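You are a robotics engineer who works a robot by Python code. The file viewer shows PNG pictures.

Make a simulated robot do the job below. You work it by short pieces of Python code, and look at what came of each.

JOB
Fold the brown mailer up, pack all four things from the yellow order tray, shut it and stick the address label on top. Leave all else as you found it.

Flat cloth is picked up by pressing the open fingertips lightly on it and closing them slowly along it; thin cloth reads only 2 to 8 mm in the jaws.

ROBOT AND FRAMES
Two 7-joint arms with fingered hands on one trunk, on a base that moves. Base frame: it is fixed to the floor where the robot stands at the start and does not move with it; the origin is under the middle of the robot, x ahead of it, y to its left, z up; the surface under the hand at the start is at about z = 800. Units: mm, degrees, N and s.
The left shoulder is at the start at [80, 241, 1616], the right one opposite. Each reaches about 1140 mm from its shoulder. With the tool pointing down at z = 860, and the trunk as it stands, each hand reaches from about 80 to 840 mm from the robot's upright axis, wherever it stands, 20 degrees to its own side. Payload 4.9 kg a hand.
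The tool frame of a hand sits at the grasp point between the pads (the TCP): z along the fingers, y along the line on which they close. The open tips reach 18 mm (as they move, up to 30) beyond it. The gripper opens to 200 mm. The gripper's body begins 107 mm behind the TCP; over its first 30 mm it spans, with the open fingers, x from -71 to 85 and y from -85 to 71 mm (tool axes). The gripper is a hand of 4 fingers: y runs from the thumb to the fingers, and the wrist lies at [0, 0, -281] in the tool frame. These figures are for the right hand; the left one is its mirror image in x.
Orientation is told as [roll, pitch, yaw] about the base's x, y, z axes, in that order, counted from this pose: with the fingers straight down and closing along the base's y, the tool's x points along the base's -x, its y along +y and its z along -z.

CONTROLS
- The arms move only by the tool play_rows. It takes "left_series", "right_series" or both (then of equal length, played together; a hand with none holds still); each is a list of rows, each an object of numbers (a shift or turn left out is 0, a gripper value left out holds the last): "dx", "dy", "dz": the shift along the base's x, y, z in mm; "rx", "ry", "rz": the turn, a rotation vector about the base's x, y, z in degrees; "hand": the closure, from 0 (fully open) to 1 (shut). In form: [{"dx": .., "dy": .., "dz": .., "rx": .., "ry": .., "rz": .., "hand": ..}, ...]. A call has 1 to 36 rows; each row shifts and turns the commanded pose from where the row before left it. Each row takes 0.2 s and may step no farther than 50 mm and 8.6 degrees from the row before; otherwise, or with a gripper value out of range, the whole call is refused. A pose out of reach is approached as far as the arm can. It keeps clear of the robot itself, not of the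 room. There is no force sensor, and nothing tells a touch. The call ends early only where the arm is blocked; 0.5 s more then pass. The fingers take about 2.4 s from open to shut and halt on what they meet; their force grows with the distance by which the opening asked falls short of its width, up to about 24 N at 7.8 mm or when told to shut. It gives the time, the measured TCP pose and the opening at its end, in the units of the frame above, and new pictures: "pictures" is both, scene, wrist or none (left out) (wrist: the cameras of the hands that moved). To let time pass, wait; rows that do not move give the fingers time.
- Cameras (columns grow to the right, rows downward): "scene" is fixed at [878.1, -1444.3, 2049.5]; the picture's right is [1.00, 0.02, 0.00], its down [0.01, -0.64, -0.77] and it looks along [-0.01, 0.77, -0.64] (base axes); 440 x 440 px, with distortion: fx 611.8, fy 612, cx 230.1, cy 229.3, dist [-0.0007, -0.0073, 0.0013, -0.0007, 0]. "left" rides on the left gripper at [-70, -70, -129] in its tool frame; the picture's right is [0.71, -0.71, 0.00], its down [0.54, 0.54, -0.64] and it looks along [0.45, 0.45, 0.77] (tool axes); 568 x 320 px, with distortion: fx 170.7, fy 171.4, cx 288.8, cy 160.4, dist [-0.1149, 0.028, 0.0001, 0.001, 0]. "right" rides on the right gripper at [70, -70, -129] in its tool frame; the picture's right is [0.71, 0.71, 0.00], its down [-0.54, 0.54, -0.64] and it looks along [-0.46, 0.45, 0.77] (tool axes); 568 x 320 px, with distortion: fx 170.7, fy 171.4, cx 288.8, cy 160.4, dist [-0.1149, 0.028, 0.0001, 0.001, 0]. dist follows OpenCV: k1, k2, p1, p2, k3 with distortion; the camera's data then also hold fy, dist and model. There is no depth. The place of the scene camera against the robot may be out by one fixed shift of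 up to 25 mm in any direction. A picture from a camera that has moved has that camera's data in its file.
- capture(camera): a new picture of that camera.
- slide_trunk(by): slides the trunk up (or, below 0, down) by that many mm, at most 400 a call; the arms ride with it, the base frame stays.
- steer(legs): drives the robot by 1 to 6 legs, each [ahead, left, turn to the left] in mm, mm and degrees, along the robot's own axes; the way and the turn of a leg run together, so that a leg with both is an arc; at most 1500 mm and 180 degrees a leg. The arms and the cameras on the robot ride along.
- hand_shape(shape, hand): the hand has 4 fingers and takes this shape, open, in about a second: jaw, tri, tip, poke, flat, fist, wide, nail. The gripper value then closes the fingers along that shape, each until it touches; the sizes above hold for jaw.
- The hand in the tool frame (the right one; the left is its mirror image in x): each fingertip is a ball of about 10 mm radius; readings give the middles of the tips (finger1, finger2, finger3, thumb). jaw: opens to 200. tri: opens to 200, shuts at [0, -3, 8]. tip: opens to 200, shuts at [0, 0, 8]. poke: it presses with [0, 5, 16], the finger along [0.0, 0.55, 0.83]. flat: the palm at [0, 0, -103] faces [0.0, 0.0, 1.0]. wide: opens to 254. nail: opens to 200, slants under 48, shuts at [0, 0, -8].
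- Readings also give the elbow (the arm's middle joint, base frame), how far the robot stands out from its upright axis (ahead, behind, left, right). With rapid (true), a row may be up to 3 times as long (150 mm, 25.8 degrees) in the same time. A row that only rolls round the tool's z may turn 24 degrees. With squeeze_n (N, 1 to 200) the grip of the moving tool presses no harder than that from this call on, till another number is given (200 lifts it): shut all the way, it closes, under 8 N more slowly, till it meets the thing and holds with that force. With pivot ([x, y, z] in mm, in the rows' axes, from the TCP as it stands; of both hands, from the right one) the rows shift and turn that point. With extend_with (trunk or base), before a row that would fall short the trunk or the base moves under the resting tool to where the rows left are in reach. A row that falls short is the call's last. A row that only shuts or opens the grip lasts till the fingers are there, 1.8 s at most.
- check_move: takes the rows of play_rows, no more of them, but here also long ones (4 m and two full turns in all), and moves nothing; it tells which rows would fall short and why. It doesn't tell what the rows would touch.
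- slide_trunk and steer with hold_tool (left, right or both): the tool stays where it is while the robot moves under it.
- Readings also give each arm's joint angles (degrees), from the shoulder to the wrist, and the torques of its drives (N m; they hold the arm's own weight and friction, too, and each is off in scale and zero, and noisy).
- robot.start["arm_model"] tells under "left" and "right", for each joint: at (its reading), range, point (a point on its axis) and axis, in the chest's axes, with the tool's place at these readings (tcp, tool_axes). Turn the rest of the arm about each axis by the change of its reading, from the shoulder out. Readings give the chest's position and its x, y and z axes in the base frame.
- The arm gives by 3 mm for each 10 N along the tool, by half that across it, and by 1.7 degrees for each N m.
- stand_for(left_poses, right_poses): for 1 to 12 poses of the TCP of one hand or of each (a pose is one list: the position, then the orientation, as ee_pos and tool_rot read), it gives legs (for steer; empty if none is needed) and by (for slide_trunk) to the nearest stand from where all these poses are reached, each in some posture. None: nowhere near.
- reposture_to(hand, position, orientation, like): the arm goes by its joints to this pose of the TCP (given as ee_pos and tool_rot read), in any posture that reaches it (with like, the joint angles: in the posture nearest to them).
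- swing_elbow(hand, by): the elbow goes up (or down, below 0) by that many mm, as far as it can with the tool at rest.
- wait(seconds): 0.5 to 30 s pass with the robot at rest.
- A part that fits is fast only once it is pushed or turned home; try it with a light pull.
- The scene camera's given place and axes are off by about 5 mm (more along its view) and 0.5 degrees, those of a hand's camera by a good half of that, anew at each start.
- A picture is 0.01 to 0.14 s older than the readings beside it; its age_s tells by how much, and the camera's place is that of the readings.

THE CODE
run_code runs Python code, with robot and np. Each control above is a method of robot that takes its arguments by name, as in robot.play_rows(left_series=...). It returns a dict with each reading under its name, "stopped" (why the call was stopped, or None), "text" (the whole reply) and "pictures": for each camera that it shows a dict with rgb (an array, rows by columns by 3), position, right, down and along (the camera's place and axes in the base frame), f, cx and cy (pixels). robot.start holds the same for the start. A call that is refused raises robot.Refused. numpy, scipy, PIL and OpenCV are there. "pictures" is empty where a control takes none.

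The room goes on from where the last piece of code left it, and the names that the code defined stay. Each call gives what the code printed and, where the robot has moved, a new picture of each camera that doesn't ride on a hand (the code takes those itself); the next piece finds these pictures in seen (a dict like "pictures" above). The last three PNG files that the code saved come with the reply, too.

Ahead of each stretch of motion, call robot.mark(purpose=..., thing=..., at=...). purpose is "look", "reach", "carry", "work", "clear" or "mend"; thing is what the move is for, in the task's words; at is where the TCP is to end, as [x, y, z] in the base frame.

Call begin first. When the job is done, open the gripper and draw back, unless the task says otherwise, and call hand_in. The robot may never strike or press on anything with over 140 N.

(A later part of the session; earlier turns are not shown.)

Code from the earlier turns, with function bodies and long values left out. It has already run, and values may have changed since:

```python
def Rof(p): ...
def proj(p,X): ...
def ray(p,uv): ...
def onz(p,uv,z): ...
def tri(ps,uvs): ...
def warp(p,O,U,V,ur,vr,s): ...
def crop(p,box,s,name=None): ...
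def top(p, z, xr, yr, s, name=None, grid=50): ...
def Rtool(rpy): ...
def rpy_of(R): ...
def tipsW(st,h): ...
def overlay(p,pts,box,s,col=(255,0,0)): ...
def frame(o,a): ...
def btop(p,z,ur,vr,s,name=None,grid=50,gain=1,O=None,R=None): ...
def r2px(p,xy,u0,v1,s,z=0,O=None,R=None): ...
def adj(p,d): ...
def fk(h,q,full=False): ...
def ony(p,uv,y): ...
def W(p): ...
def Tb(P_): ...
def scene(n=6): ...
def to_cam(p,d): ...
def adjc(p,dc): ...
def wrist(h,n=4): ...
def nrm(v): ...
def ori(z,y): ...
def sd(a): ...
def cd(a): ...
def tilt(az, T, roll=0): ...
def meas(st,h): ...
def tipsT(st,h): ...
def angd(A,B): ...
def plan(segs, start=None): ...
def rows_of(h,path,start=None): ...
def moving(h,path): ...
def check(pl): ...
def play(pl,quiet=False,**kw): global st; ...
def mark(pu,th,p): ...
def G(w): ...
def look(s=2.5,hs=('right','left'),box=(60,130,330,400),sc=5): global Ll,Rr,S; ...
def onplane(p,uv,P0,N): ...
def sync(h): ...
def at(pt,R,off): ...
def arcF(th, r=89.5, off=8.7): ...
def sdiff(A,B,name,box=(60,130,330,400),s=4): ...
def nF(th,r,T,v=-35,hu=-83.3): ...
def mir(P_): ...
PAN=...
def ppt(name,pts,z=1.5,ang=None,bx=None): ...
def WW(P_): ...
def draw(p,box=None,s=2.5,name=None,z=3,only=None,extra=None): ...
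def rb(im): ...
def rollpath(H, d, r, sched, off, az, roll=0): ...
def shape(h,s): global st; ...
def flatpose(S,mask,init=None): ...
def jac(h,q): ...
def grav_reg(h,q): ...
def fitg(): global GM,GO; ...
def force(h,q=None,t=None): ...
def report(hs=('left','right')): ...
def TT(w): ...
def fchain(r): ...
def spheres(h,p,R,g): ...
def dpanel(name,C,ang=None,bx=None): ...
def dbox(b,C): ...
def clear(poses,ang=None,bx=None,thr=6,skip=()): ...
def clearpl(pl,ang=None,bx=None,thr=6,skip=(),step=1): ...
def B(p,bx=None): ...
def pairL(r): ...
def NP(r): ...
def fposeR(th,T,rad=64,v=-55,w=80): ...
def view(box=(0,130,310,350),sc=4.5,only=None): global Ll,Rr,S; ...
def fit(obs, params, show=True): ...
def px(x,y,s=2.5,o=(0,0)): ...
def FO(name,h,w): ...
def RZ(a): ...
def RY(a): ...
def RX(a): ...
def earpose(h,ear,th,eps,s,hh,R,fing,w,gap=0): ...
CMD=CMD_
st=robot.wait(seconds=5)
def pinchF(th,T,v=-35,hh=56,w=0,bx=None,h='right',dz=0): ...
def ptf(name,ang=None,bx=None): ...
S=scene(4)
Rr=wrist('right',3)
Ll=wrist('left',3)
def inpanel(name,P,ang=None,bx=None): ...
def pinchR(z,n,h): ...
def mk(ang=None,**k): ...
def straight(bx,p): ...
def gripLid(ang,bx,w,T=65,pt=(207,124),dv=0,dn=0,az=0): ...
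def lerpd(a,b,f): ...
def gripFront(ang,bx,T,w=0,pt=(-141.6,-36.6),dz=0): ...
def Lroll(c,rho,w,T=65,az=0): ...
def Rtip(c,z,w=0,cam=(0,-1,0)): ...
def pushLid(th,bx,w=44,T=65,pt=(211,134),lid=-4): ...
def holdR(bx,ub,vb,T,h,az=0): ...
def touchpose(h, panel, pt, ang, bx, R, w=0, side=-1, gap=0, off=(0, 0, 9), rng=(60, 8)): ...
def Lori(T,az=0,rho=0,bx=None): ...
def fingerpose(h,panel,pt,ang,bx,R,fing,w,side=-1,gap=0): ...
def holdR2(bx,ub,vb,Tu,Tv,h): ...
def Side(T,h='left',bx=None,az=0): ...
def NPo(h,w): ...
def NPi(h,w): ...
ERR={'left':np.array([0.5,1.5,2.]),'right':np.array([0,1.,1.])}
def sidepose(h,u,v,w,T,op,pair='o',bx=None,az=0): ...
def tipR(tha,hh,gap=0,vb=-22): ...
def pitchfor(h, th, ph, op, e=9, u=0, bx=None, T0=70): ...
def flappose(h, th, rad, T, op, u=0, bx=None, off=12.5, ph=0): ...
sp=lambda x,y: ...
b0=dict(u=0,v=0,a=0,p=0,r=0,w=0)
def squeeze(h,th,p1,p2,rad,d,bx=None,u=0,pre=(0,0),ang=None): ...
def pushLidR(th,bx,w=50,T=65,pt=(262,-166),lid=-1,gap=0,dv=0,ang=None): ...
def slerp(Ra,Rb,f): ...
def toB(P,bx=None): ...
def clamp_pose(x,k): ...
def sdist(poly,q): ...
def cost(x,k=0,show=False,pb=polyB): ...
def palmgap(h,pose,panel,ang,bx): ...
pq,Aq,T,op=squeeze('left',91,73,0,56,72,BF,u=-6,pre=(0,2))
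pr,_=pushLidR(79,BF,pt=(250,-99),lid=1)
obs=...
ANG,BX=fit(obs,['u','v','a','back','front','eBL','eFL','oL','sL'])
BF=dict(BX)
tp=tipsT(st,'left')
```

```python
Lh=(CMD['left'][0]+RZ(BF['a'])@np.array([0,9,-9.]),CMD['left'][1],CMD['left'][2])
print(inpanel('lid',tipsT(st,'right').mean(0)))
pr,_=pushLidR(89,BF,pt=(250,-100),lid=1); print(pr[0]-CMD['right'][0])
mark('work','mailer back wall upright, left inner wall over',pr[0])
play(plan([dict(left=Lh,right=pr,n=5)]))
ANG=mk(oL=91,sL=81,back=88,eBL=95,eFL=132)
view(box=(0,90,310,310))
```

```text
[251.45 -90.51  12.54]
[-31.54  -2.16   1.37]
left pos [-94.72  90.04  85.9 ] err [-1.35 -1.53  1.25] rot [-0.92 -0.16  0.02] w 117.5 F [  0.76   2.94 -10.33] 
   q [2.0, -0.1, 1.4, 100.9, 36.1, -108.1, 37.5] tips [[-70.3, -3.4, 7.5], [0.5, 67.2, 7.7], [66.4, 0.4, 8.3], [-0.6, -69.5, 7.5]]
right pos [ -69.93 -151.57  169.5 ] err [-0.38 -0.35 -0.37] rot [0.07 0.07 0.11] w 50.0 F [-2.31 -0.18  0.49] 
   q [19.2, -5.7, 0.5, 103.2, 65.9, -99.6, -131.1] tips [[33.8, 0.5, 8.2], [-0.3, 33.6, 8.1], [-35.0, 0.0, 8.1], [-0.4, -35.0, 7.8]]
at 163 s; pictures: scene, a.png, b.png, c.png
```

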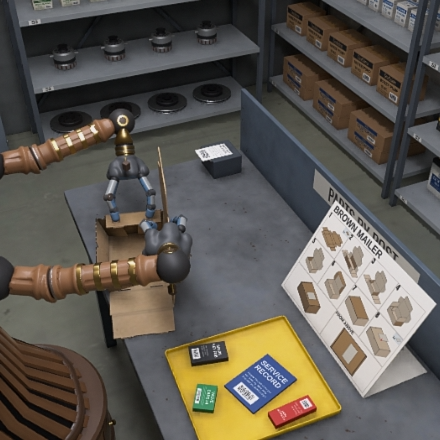

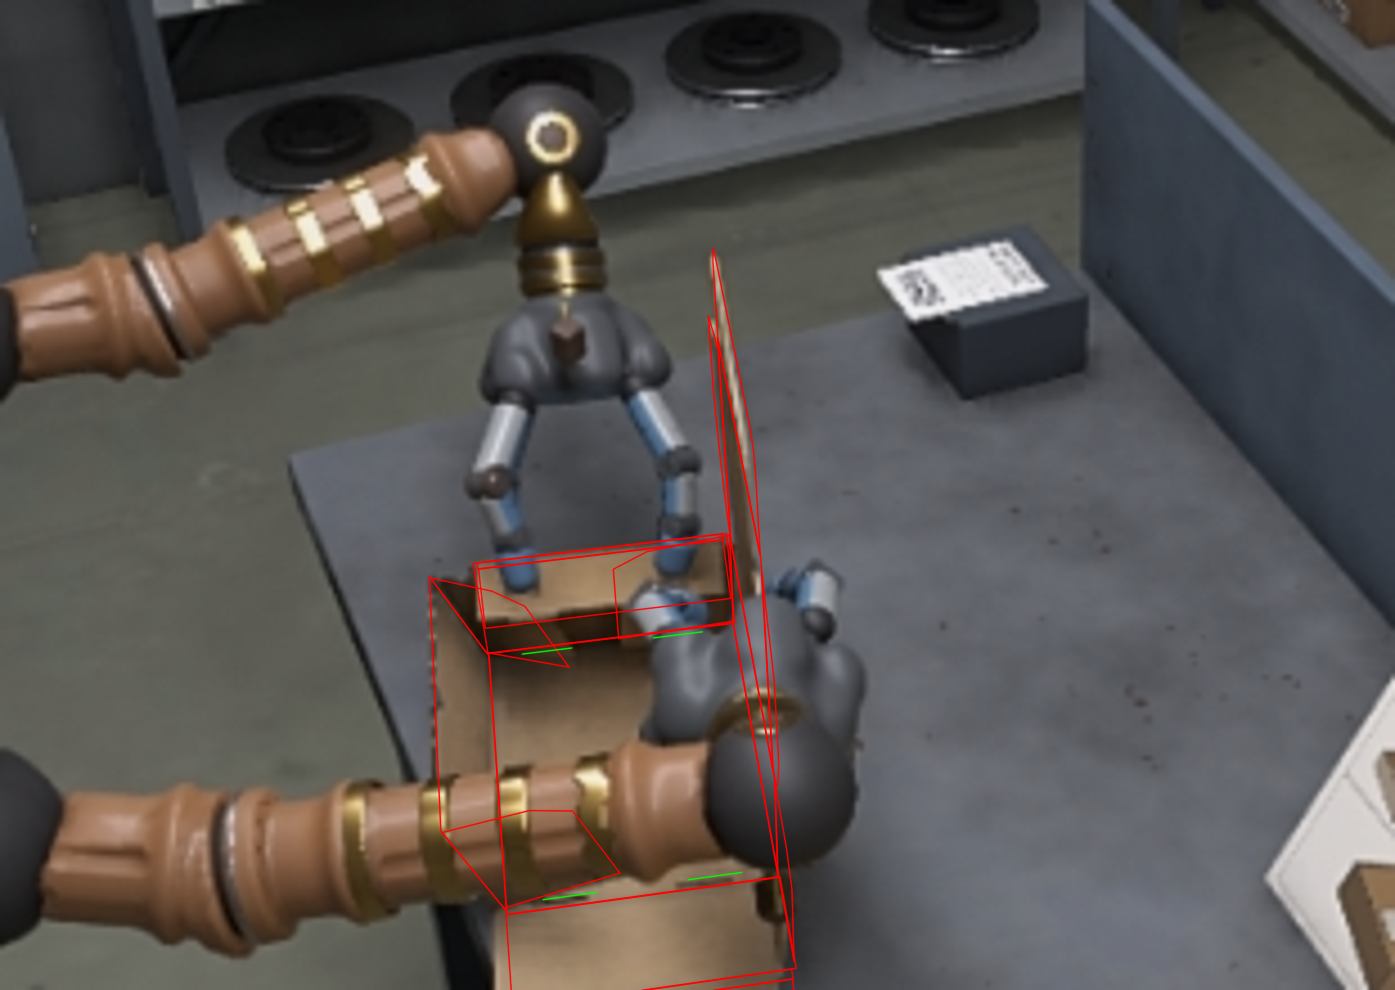

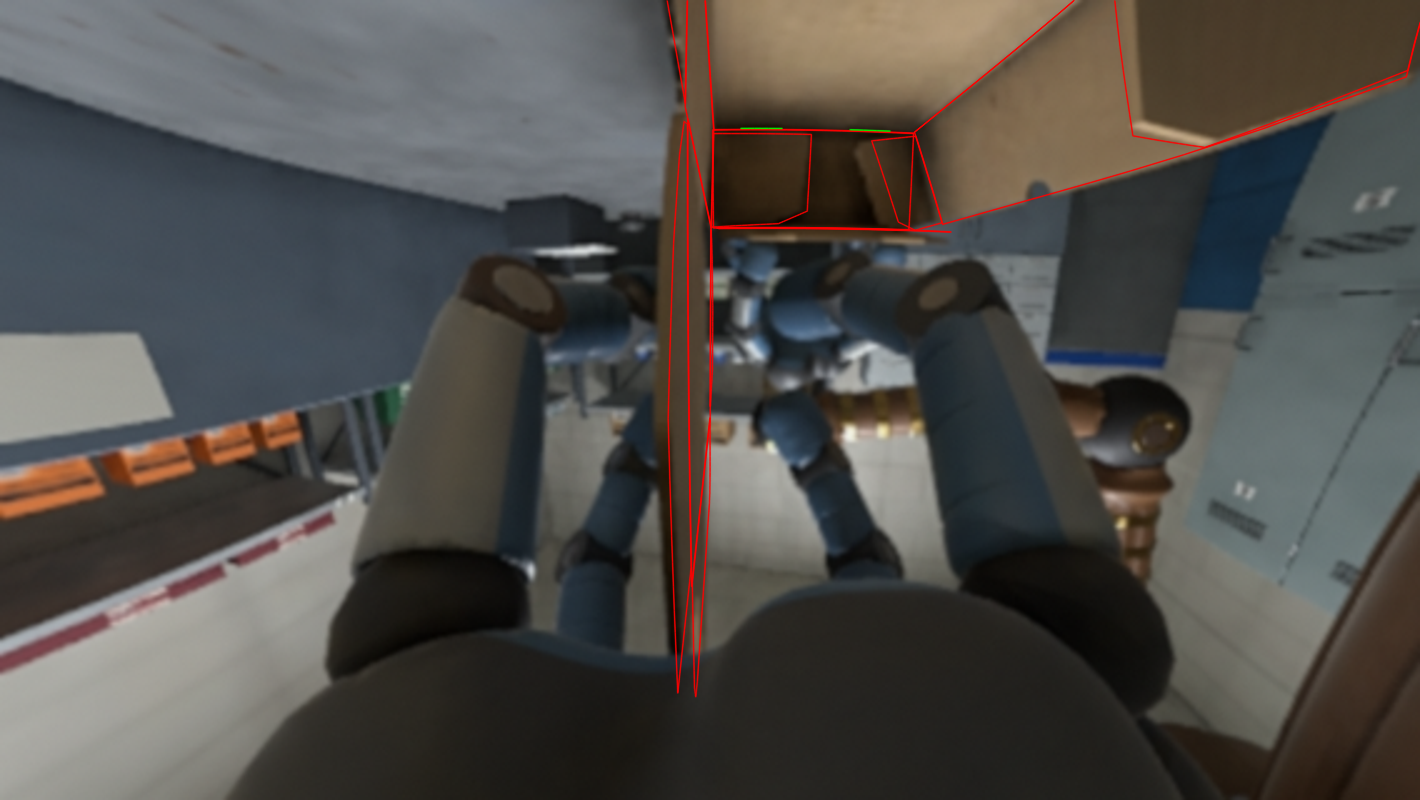

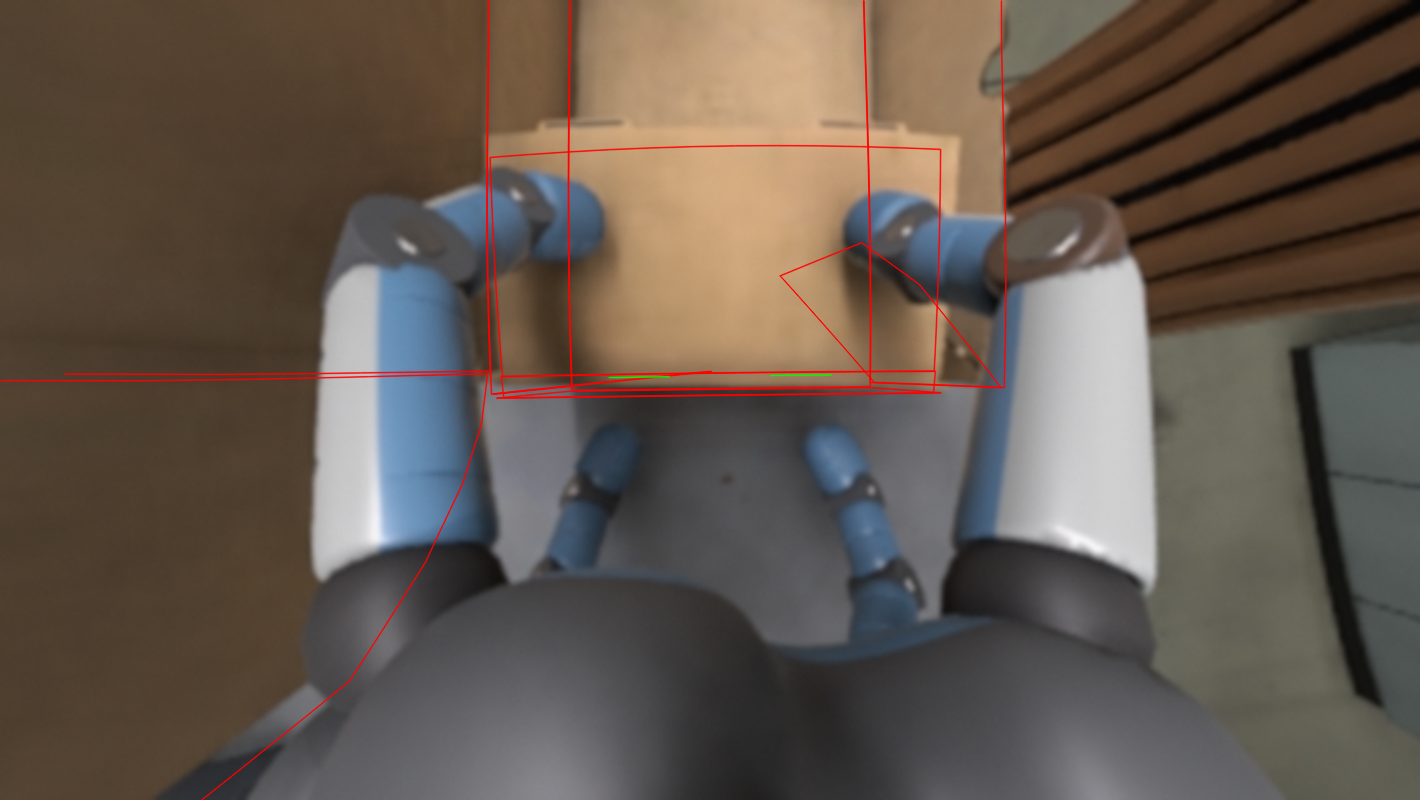

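```python
obs=[(Ll,'iL',(81,301),px(488,135)),(Ll,'iL',(-81,301),px(961,137)),(Ll,'oL',(-87,212.5),px(941,384)),
(S,'base',(46,-124.5),sp(703,882)),(S,'base',(-46,-124.5),sp(564,899)),(S,'eBL',(90,210),sp(620,643)),(S,'eFL',(-90,210),sp(575,653)),(S,'iL',(-81,301),sp(483,622)),(S,'front',(-168.5,128),sp(430,579)),(S,'dL',(305,194),sp(715,320)),
(Rr,'eFL',(-90,210),px(857,143)),(Rr,'eBL',(90,210),px(811,134)),(Rr,'base',(-86.5,128),px(917,131))]
ANG,BX=fit(obs,['u','v','a','back','front','eBL','eFL','oL','sL']); BF=dict(BX)
def Rfront(T,az):
    z=RZ(BX['a']+az)@np.array([sd(T),0,-cd(T)]); R0=pinchR(z,[0,0,1],'right')
    return [R0@RZ(90*k) for k in range(4)]
Rc=min(Rfront(48,42),key=lambda R:angd(R,CMD['right'][1])); print(angd(Rc,CMD['right'][1]), Rc@[.7,-.7,0])
FP_=[]
for th,gap in ((68,10),(68,0),(80,0),(90,0)):
    A=mk(front=th); p,d,nm=touchpose('right','front',(-86.5-62,0),A,BX,Rc,side=-1,gap=gap); p=(p[0]+ERR['right'],p[1],1.0); FP_.append(p); print(th,p[0].round(0),d,nm,clear({'right':p,'left':CMD['left']},A,BX,thr=4,skip=('front','iL')))
c0=CMD['right']; z0=c0[1][:,2]
w1=(c0[0]-z0*70+[3,0,-10],c0[1],c0[2]); w2=(c0[0]-z0*125+[-5,0,-28],c0[1],c0[2])
w3=(np.array([-215,-190,165.]),slerp(c0[1],Rc,0.55),G(20)); w4=(FP_[0][0]+[-18,-25,35],Rc,1.0)
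pl=plan([dict(right=w1,v=36),dict(right=w2,v=36),dict(right=w3,v=45),dict(right=w4,v=45),dict(right=FP_[0],v=25)])
clearpl(pl,thr=4,skip=('iL','oL')); check(pl)
```

```text
{'u': np.float64(-123.0), 'v': np.float64(-32.7), 'a': np.float64(-14.1), 'back': np.float64(86.6), 'front': np.float64(69.9), 'eBL': np.float64(98.1), 'eFL': np.float64(121.7), 'oL': np.float64(91.8), 'sL': np.float64(75.6)} res [-0.3 -0.3  0.1 -0.6 -0.8  0.7  0.7  0.6 -0.3 -0.4 -0.2 -0.3 -0.2  0.7  0.6  0.3  0.3  0.5 -0.6 -0.2 -0.3  0.5  0.5  0.7  0.9 -0.3 -0.2  0.4 -0.2
 -0.1  0.7  0.1  0.2 -0.3  0.2  0.7 -0.1 -0.1 -0.4]
51.77295290210146 [-0.59 -0.31 -0.74]
68 [-281.    3.   47.] 41.0 f31 []
68 [-272.    1.   51.] 41.0 f31 []
80 [-255.   -3.   64.] 33.5 f31 []
90 [-239.   -7.   71.] 27.5 f32 []
0 ['r:f3tip-lid -0', 'r:f3tip-dR 1']
1 ['r:f3tip-dR 2']
2 ['r:f3tip-dR -0']
3 ['r:f3tip-dR -2']
right 15 rows: every row is in reach
right fingertips at the last pose, as now bent (base frame): [[418.0, -110.0, 824.0], [438.0, -84.0, 860.0], [477.0, -114.0, 860.0], [456.0, -140.0, 823.0]]
at 163 s; pictures: scene
```

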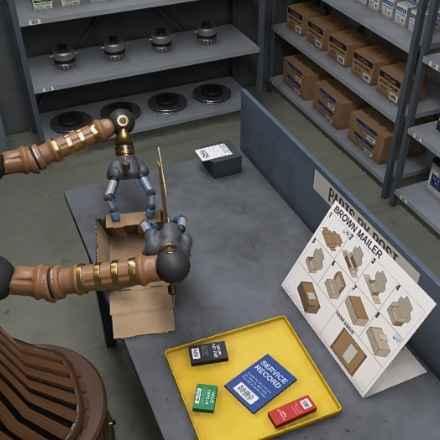

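```python
w1=(c0[0]-z0*70+[5,0,-10],c0[1],c0[2]); w2=(c0[0]-z0*128+[2,0,-28],c0[1],c0[2])
mark('reach','mailer front wall',FP_[0][0])
play(plan([dict(right=w1,v=36),dict(right=w2,v=36),dict(right=w3,v=45),dict(right=w4,v=45)]))
view(box=(0,90,310,310))
```

```text
EXTRA {'stopped in row 12 (right hand)': 'the arm was blocked; the commanded pose is now the measured one'}
STOPPED stopped in row 12 (right hand): the arm was blocked; the commanded pose is now the measured one t: 166.5
left_ee_pos: [577.6, 54.3, 885.0]
left_tool_rot: [-26.1, -23.7, -29.3]
left_gripper_width: 117.5
left_shape: jaw
left_fingertips: [[-68.2, -0.3, 7.9], [0.5, 67.2, 7.7], [70.7, 9.4, 8.1], [0.2, -68.3, 8.8]]
left_joint angles: [2.5, 1.0, 1.9, 100.0, 34.8, -109.4, 36.2]
left_joint torques: [-4.97, 14.58, -4.35, 11.15, 2.98, -1.0, 0.62]
left_elbow: [182.4, 12.2, 1080.0]
right_ee_pos: [523.0, 
left pos [-87.83 102.84  85.  ] err [ 5.54 11.27  0.35] rot [ 0.08  0.02 -0.87] w 117.5 F [-4.68 -9.    0.52] 
   q [2.5, 1.0, 1.9, 100.0, 34.8, -109.4, 36.2] tips [[-68.2, -0.3, 7.9], [0.5, 67.2, 7.7], [70.7, 9.4, 8.1], [0.2, -68.3, 8.8]]
right pos [-251.21 -125.73  149.  ] err [0. 0. 0.] rot [0. 0. 0.] w 30.7 F [  6.35  11.62 -11.34] 
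   q [8.5, -53.6, -4.1, 134.0, 41.2, -42.5, -111.3] tips [[12.6, 2.6, 3.0], [0.0, 14.7, 2.1], [-13.9, -7.7, 2.1], [-0.7, -14.9, 1.7]]
at 167 s; pictures: scene, a.png, b.png, c.png
```

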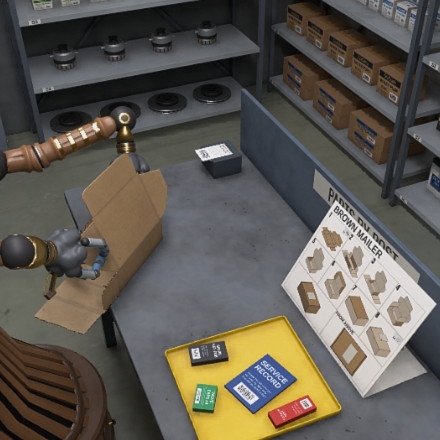

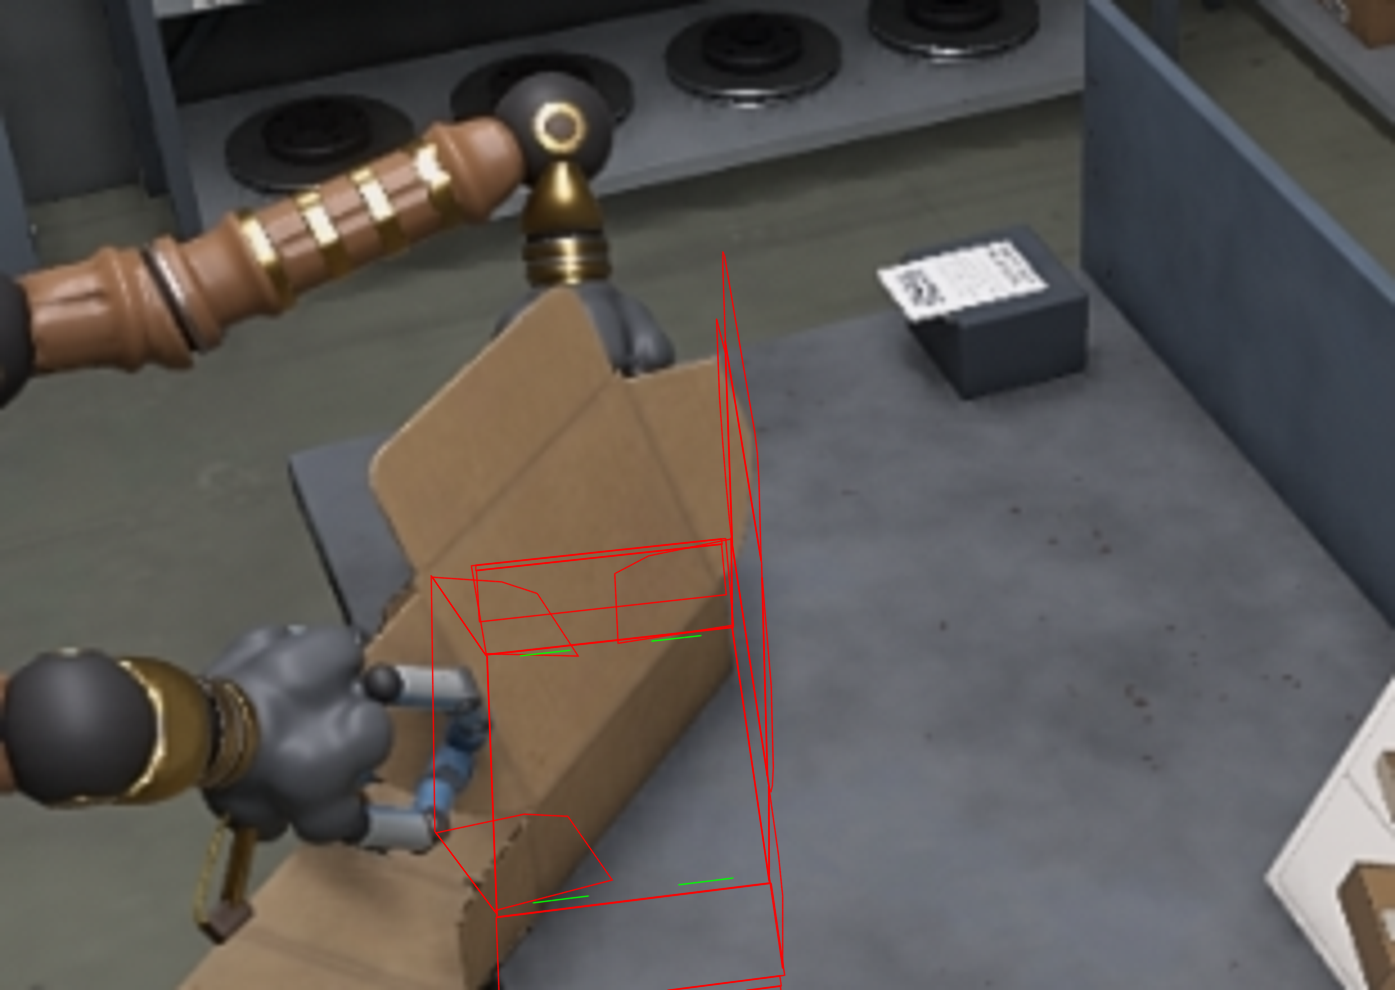

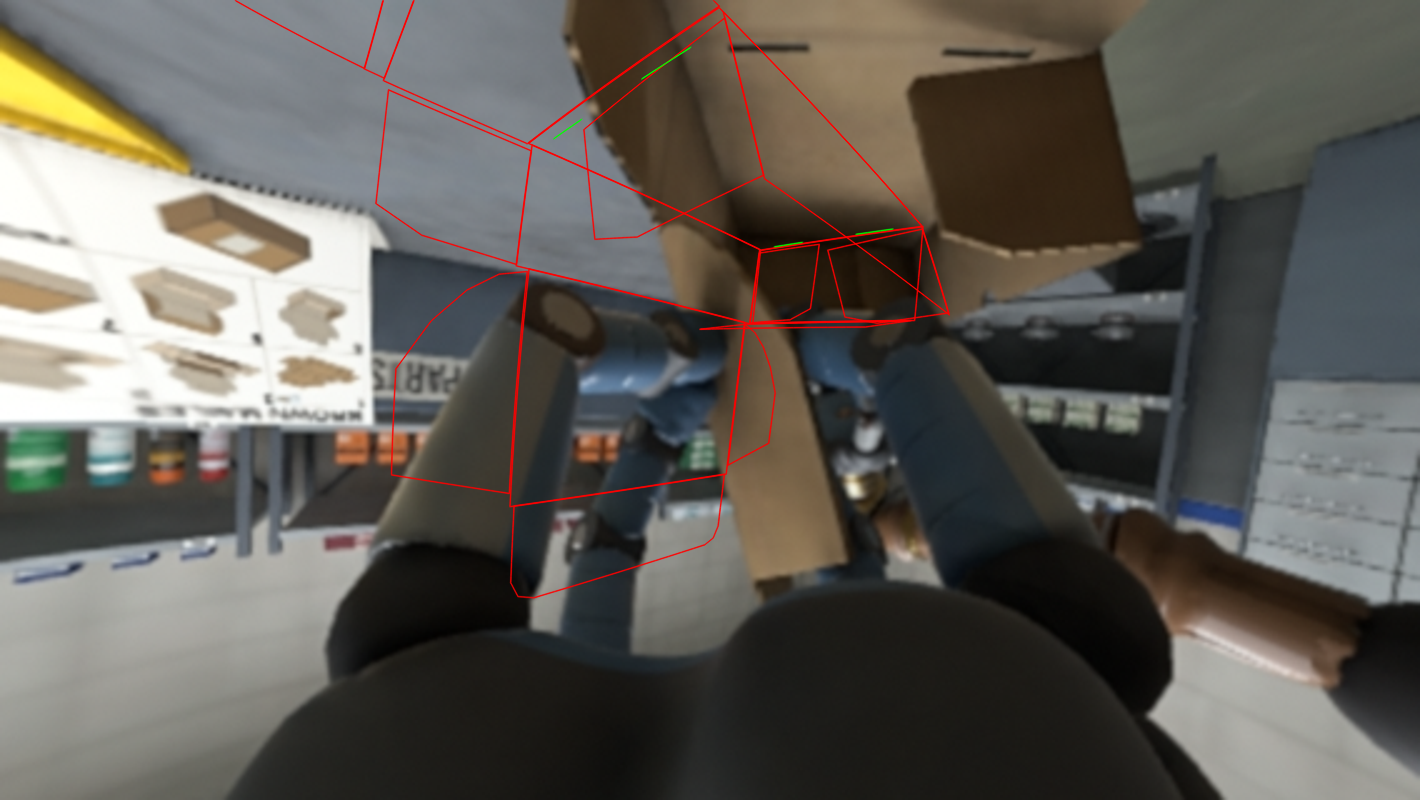

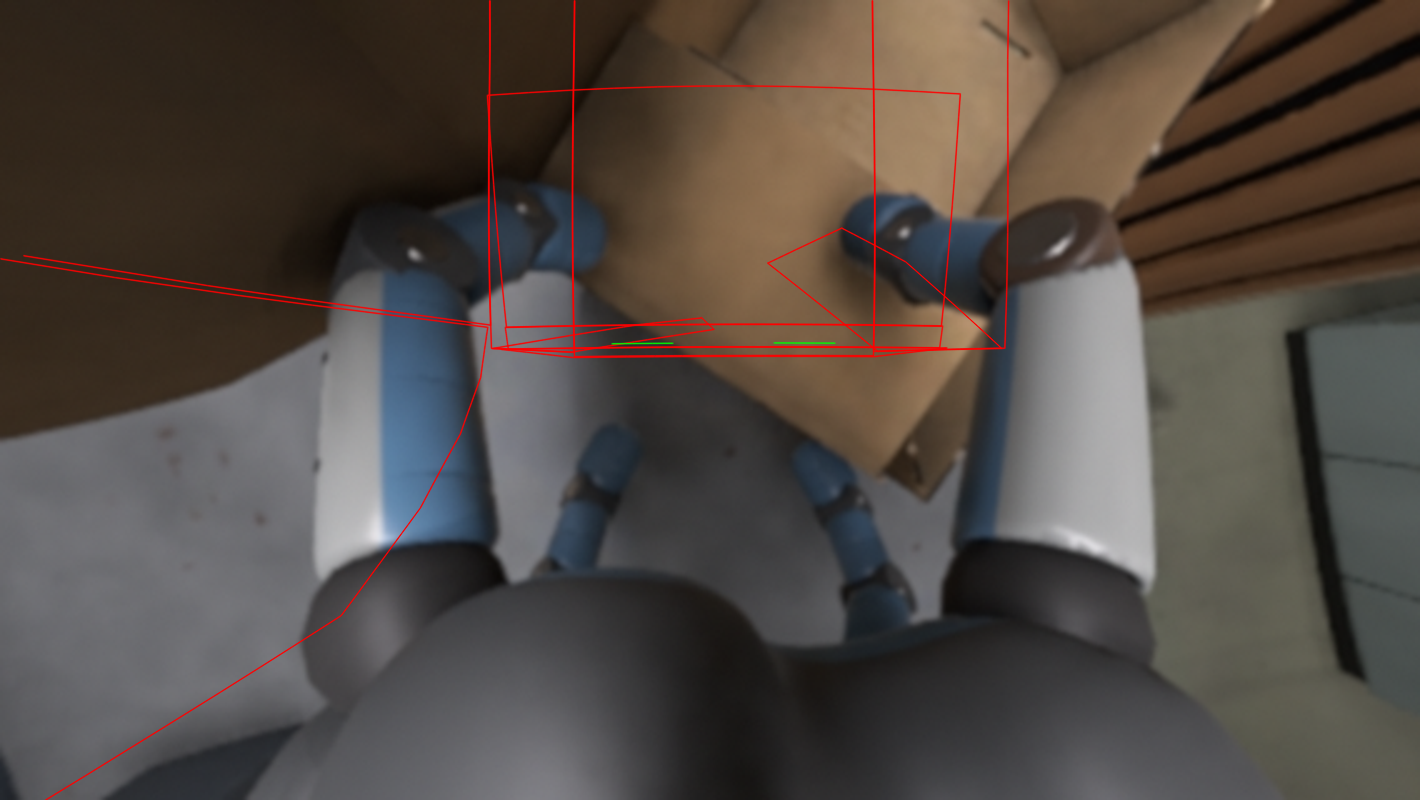

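```python
BXold=dict(BF); Aold=dict(ANG)
BX=dict(u=-190,v=0,a=-45,p=0,r=0,w=0)
obs=[(S,'dL',(305,194),sp(717,357)),(S,'lid',(336,119),sp(618,373)),(S,'lid',(336,-119),sp(417,572)),(S,'back',(168,-128),sp(522,817)),
(Rr,'base',(46,-124.5),px(768,48)),(Rr,'base',(-46,-124.5),px(988,53)),(Rr,'eFR',(-90,-210),px(910,82)),(Rr,'front',(-168.5,-128),px(1141,243)),(Rr,'dR',(305,-194),px(848,562)),
(Ll,'iL',(81,301),px(640,22)),(Ll,'oL',(-87,212.5),px(882,477)),(Ll,'base',(-46,-124.5),px(1005,39)),(Ll,'base',(-86.5,-128),px(1060,72)),(Ll,'front',(-168.5,128),px(930,501))]
ANG,BX=fit(obs,['u','v','a','p','r','w','back','lid','front','dR','dL','eFR','oL','sL'])
view(box=(0,130,310,350))
for i,p in enumerate(tipsT(st,'right')): print('R',i,inpanel('dR',p).round(1))
for i,p in enumerate(tipsT(st,'left')): print('L',i,inpanel('base',p).round(1))
print(clear({h:(*meas(st,h),CMD[h][2]) for h in CMD},thr=5)); print(ppt('base',PAN['base'][3],0).round(0))
print(st['text'][:2500])
```

```text
{'u': np.float64(-176.8), 'v': np.float64(6.4), 'a': np.float64(-46.8), 'p': np.float64(0.0), 'r': np.float64(-1.1), 'w': np.float64(-1.1), 'back': np.float64(87.9), 'lid': np.float64(23.9), 'front': np.float64(72.0), 'dR': np.float64(32.5), 'dL': np.float64(-18.8), 'eFR': np.float64(79.5), 'oL': np.float64(92.5), 'sL': np.float64(76.3)} res [ 0.1 -0.1 -0.  -0.2  0.1  0.  -1.5  0.3  0.   0.3 -1.4 -1.5 -1.  -0.  -1.  -1.4  0.4 -0.3 -0.7 -0.1 -0.7  0.9  0.3  1.4  0.5 -0.6  0.5  0.2 -0.6
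  0.5 -0.   0.8  0.3  0.2  0.6 -0.5  0.8  1.  -1.3  1.1 -1.3 -1.1]
R 0 [ 239.5 -158.9   11.2]
R 1 [ 253.  -147.7   11.3]
R 2 [ 241.2 -142.   -11.6]
R 3 [ 231.9 -153.5   -8.7]
L 0 [ 54.9 117.3 109.4]
L 1 [ 11.5 184.7  56. ]
L 2 [-68.6 141.9  49.9]
L 3 [-26.2  65.2 107.5]
['l:f11-lid 4', 'l:f10-dL -7', 'l:f3tip-oL -7', 'l:thtip-iL 1', 'r:f3tip-dR -7']
[[-331.  -20.    1.]
 [-213. -146.    1.]
 [ -23.   33.   -4.]
 [-141.  159.   -4.]]
t: 166.5
left_ee_pos: [577.6, 54.3, 885.0]
left_tool_rot: [-26.1, -23.7, -29.3]
left_gripper_width: 117.5
left_shape: jaw
left_fingertips: [[-68.2, -0.3, 7.9], [0.5, 67.2, 7.7], [70.7, 9.4, 8.1], [0.2, -68.3, 8.8]]
left_joint angles: [2.5, 1.0, 1.9, 100.0, 34.8, -109.4, 36.2]
left_joint torques: [-4.97, 14.58, -4.35, 11.15, 2.98, -1.0, 0.62]
left_elbow: [182.4, 12.2, 1080.0]
right_ee_pos: [523.0, -221.3, 949.0]
right_tool_rot: [39.9, -39.0, 1.8]
right_gripper_width: 30.7
right_shape: jaw
right_fingertips: [[12.6, 2.6, 3.0], [0.0, 14.7, 2.1], [-13.9, -7.7, 2.1], [-0.7, -14.9, 1.7]]
right_joint angles: [8.5, -53.6, -4.1, 134.0, 41.2, -42.5, -111.3]
right_joint torques: [-4.31, -10.26, -5.72, 9.03, 0.99, -1.2, 0.11]
right_elbow: [13.9, -535.9, 1225.1]
right joints allow a turn about the tool's z of: [0.0, -210.0]
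trunk travel left (down, up): [-544.0, 296.0]
robot x, y, heading: [166.8, -260.8, 24.1]
stands out: [605.0, 328.0, 336.0, 329.0]
chest position: [167.2, -261.5, 1523.7]
chest axes: [[0.9129, 0.4081, -0.0014], [-0.4081, 0.9129, -0.0008], [0.0009, 0.0013, 1.0]]
stopped in row 12 (right hand): the arm was blocked; the commanded pose is now the measured one
at 167 s; pictures: a.png, b.png, c.png
```

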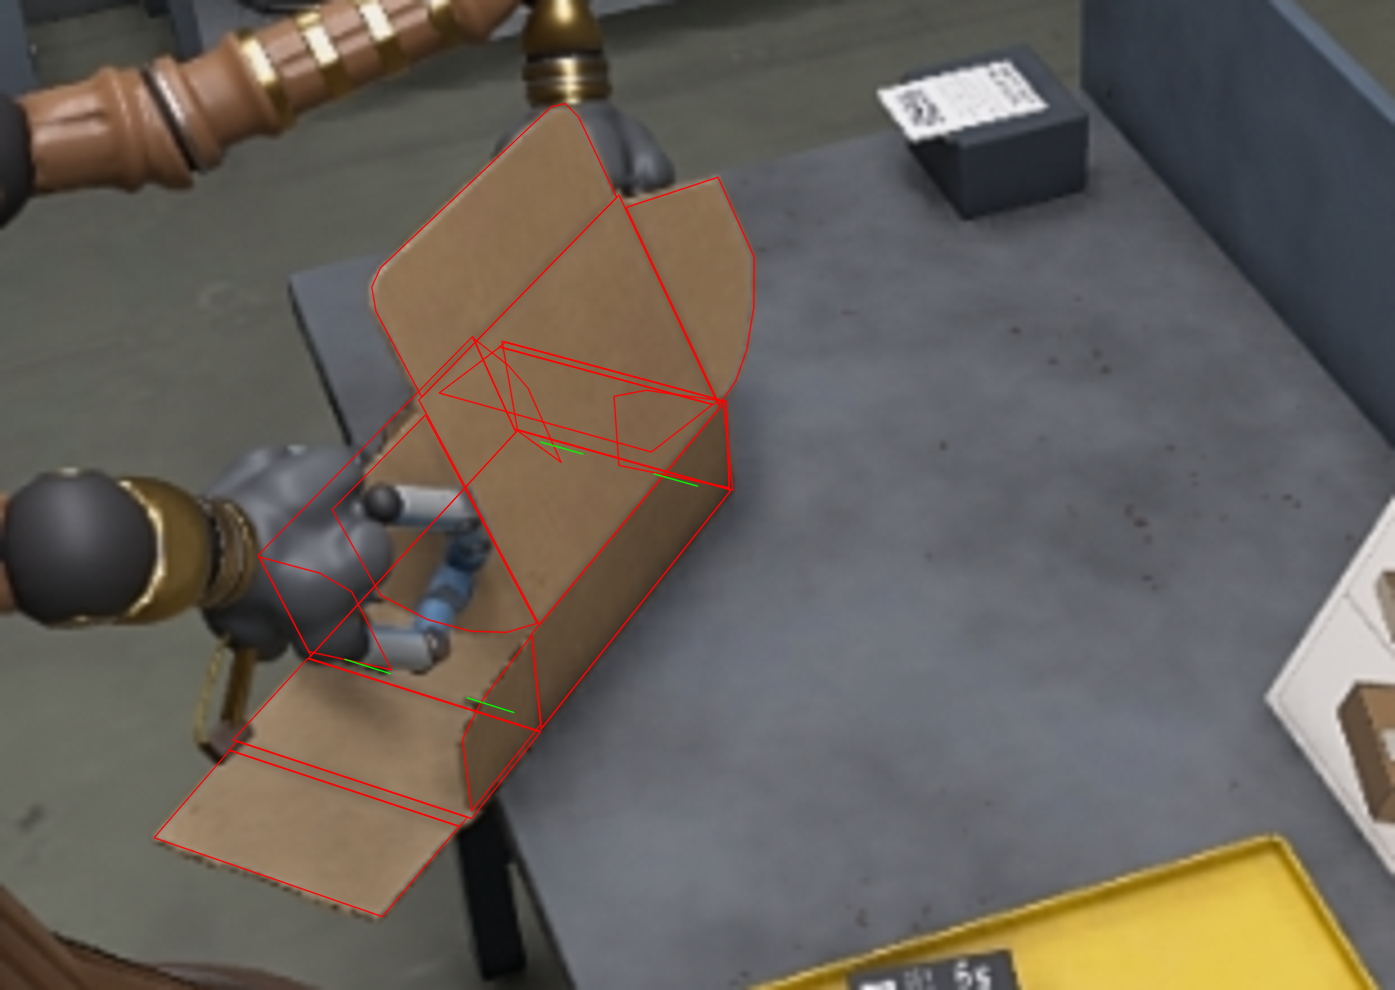

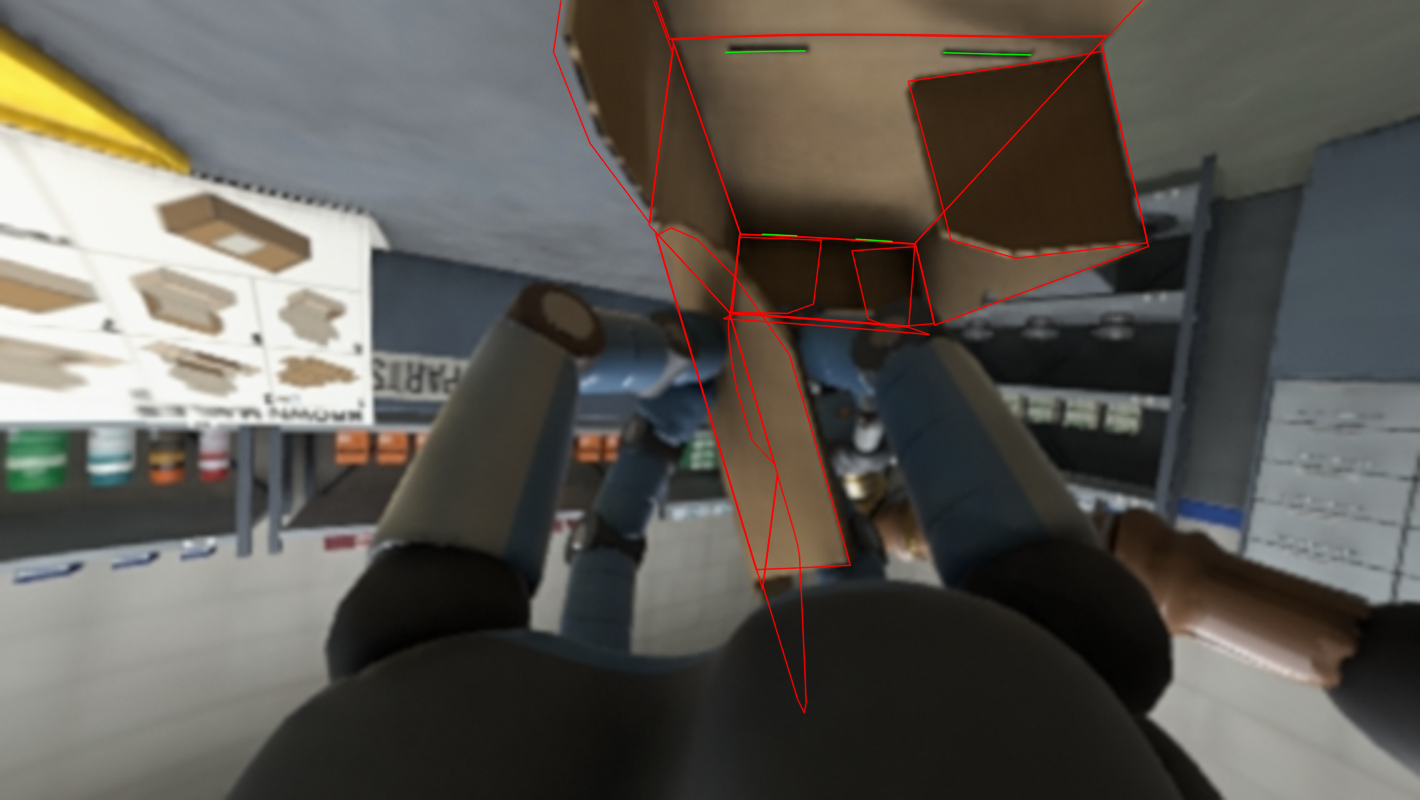

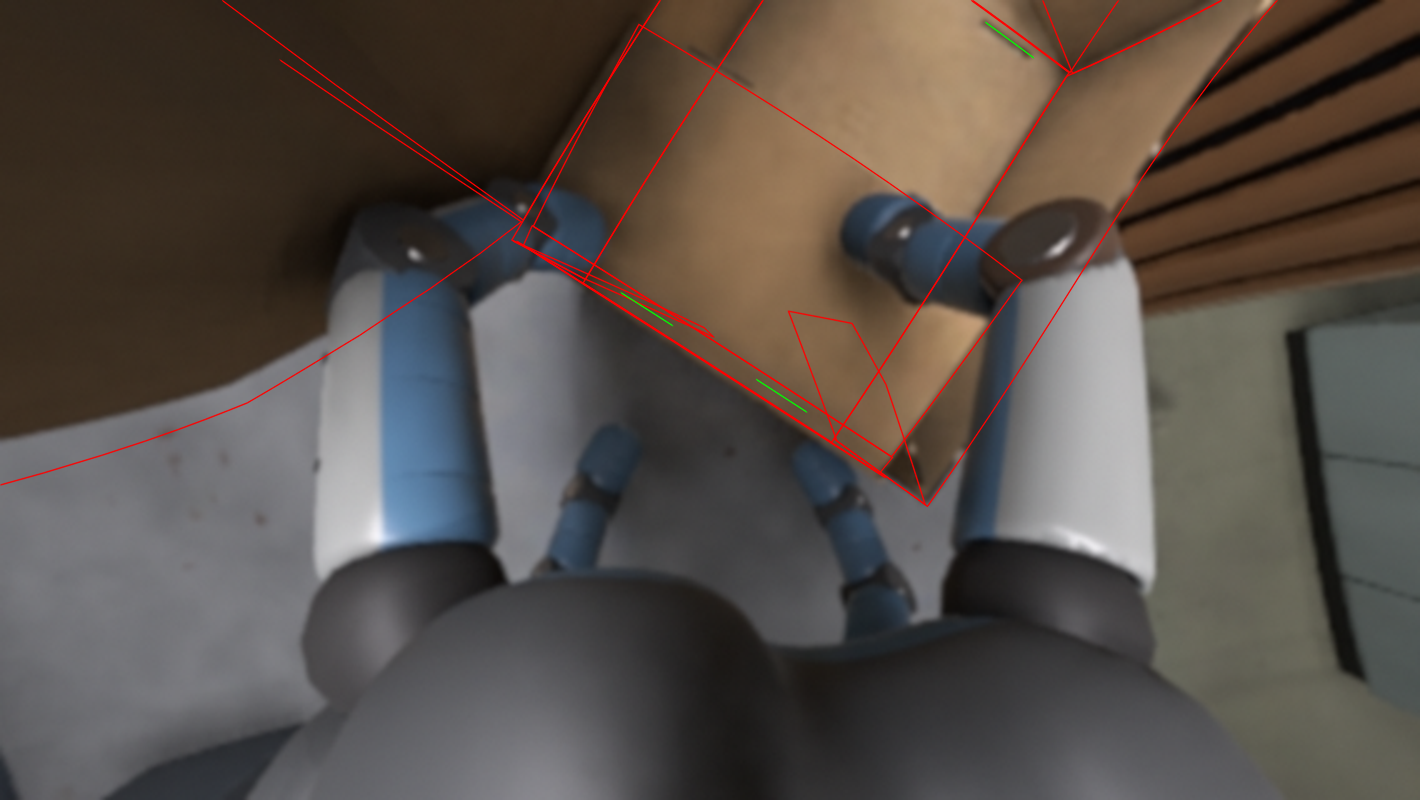

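```python
def rotbox(bx,c,da):
    b=dict(bx); q=RZ(da)@np.array([bx['u']-c[0],bx['v']-c[1],0]); b.update(u=c[0]+q[0],v=c[1]+q[1],a=bx['a']+da,p=0,r=0,w=0); return b
Rd,td=ptf('dR'); pm,Rm=meas(st,'right'); rel=(Rd.T@(pm-td),Rd.T@Rm)
segs=[]
for f in (0.2,0.4,0.6,0.8,1.0):
    Bq=rotbox(BX,(-88,74),27*f**1.3); A=mk(lid=24-28*min(1,f*1.4),dR=32.5-14*f,dL=0,back=87.5)
    Rq,tq=ptf('dR',A,Bq); r=(Rq@rel[0]+tq+ERR['right']*f+[0,0,1],Rq@rel[1],1.0); segs.append(dict(right=r,v=25,w=6)); print(r[0].round(0),round(Bq['u']),round(Bq['v']),round(Bq['a']),clear({'right':r},A,Bq,thr=3,skip=('dR',)))
Lh=(CMD['left'][0]+[0,0,3],CMD['left'][1],CMD['left'][2]); segs[1]['left']=Lh
pl=plan(segs); check(pl)
```

```text
[-233. -145.  154.] -173 1 -43 []
[-206. -164.  159.] -166 -6 -39 []
[-172. -181.  161.] -158 -13 -33 []
[-137. -193.  162.] -148 -20 -27 []
[-104. -197.  162.] -136 -27 -20 []
left 10 rows: every row is in reach
left fingertips at the last pose, as now bent (base frame): [[632.0, 15.0, 909.0], [617.0, 92.0, 855.0], [526.0, 83.0, 850.0], [538.0, -3.0, 909.0]]
right 10 rows: every row is in reach
right fingertips at the last pose, as now bent (base frame): [[674.0, -227.0, 956.0], [679.0, -217.0, 968.0], [700.0, -216.0, 954.0], [693.0, -227.0, 945.0]]
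at 167 s; pictures: scene
```

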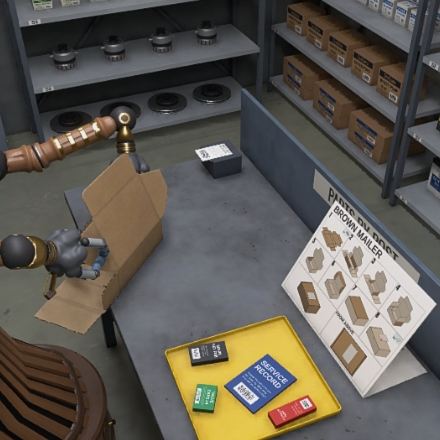

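```python
mark('mend','mailer, swing it back onto the bench',segs[-1]['right'][0])
play(pl)
ANG,BX=A,Bq
view(box=(0,110,310,330))
```

```text
left pos [-91.46  98.22  89.5 ] err [1.91 6.65 1.85] rot [ 0.04  0.56 -0.27] w 115.8 F [ 0.5  -0.22 -2.52] 
   q [2.4, 0.6, 1.8, 100.8, 35.2, -109.5, 37.4] tips [[-68.2, -0.3, 7.9], [0.5, 67.2, 7.7], [66.8, -0.1, 8.3], [0.0, -68.9, 8.2]]
right pos [-103.75 -194.77  159.6 ] err [ 0.19  2.6  -1.95] rot [0.88 1.32 0.84] w 30.2 F [ 0.39  1.96 -1.79] 
   q [-83.6, -29.9, 77.0, 100.5, 84.8, -86.8, -99.8] tips [[12.3, 1.9, 1.8], [1.9, 12.2, 1.5], [-12.1, -2.9, 2.0], [-0.5, -14.5, 2.3]]
at 171 s; pictures: scene, a.png, b.png, c.png
```

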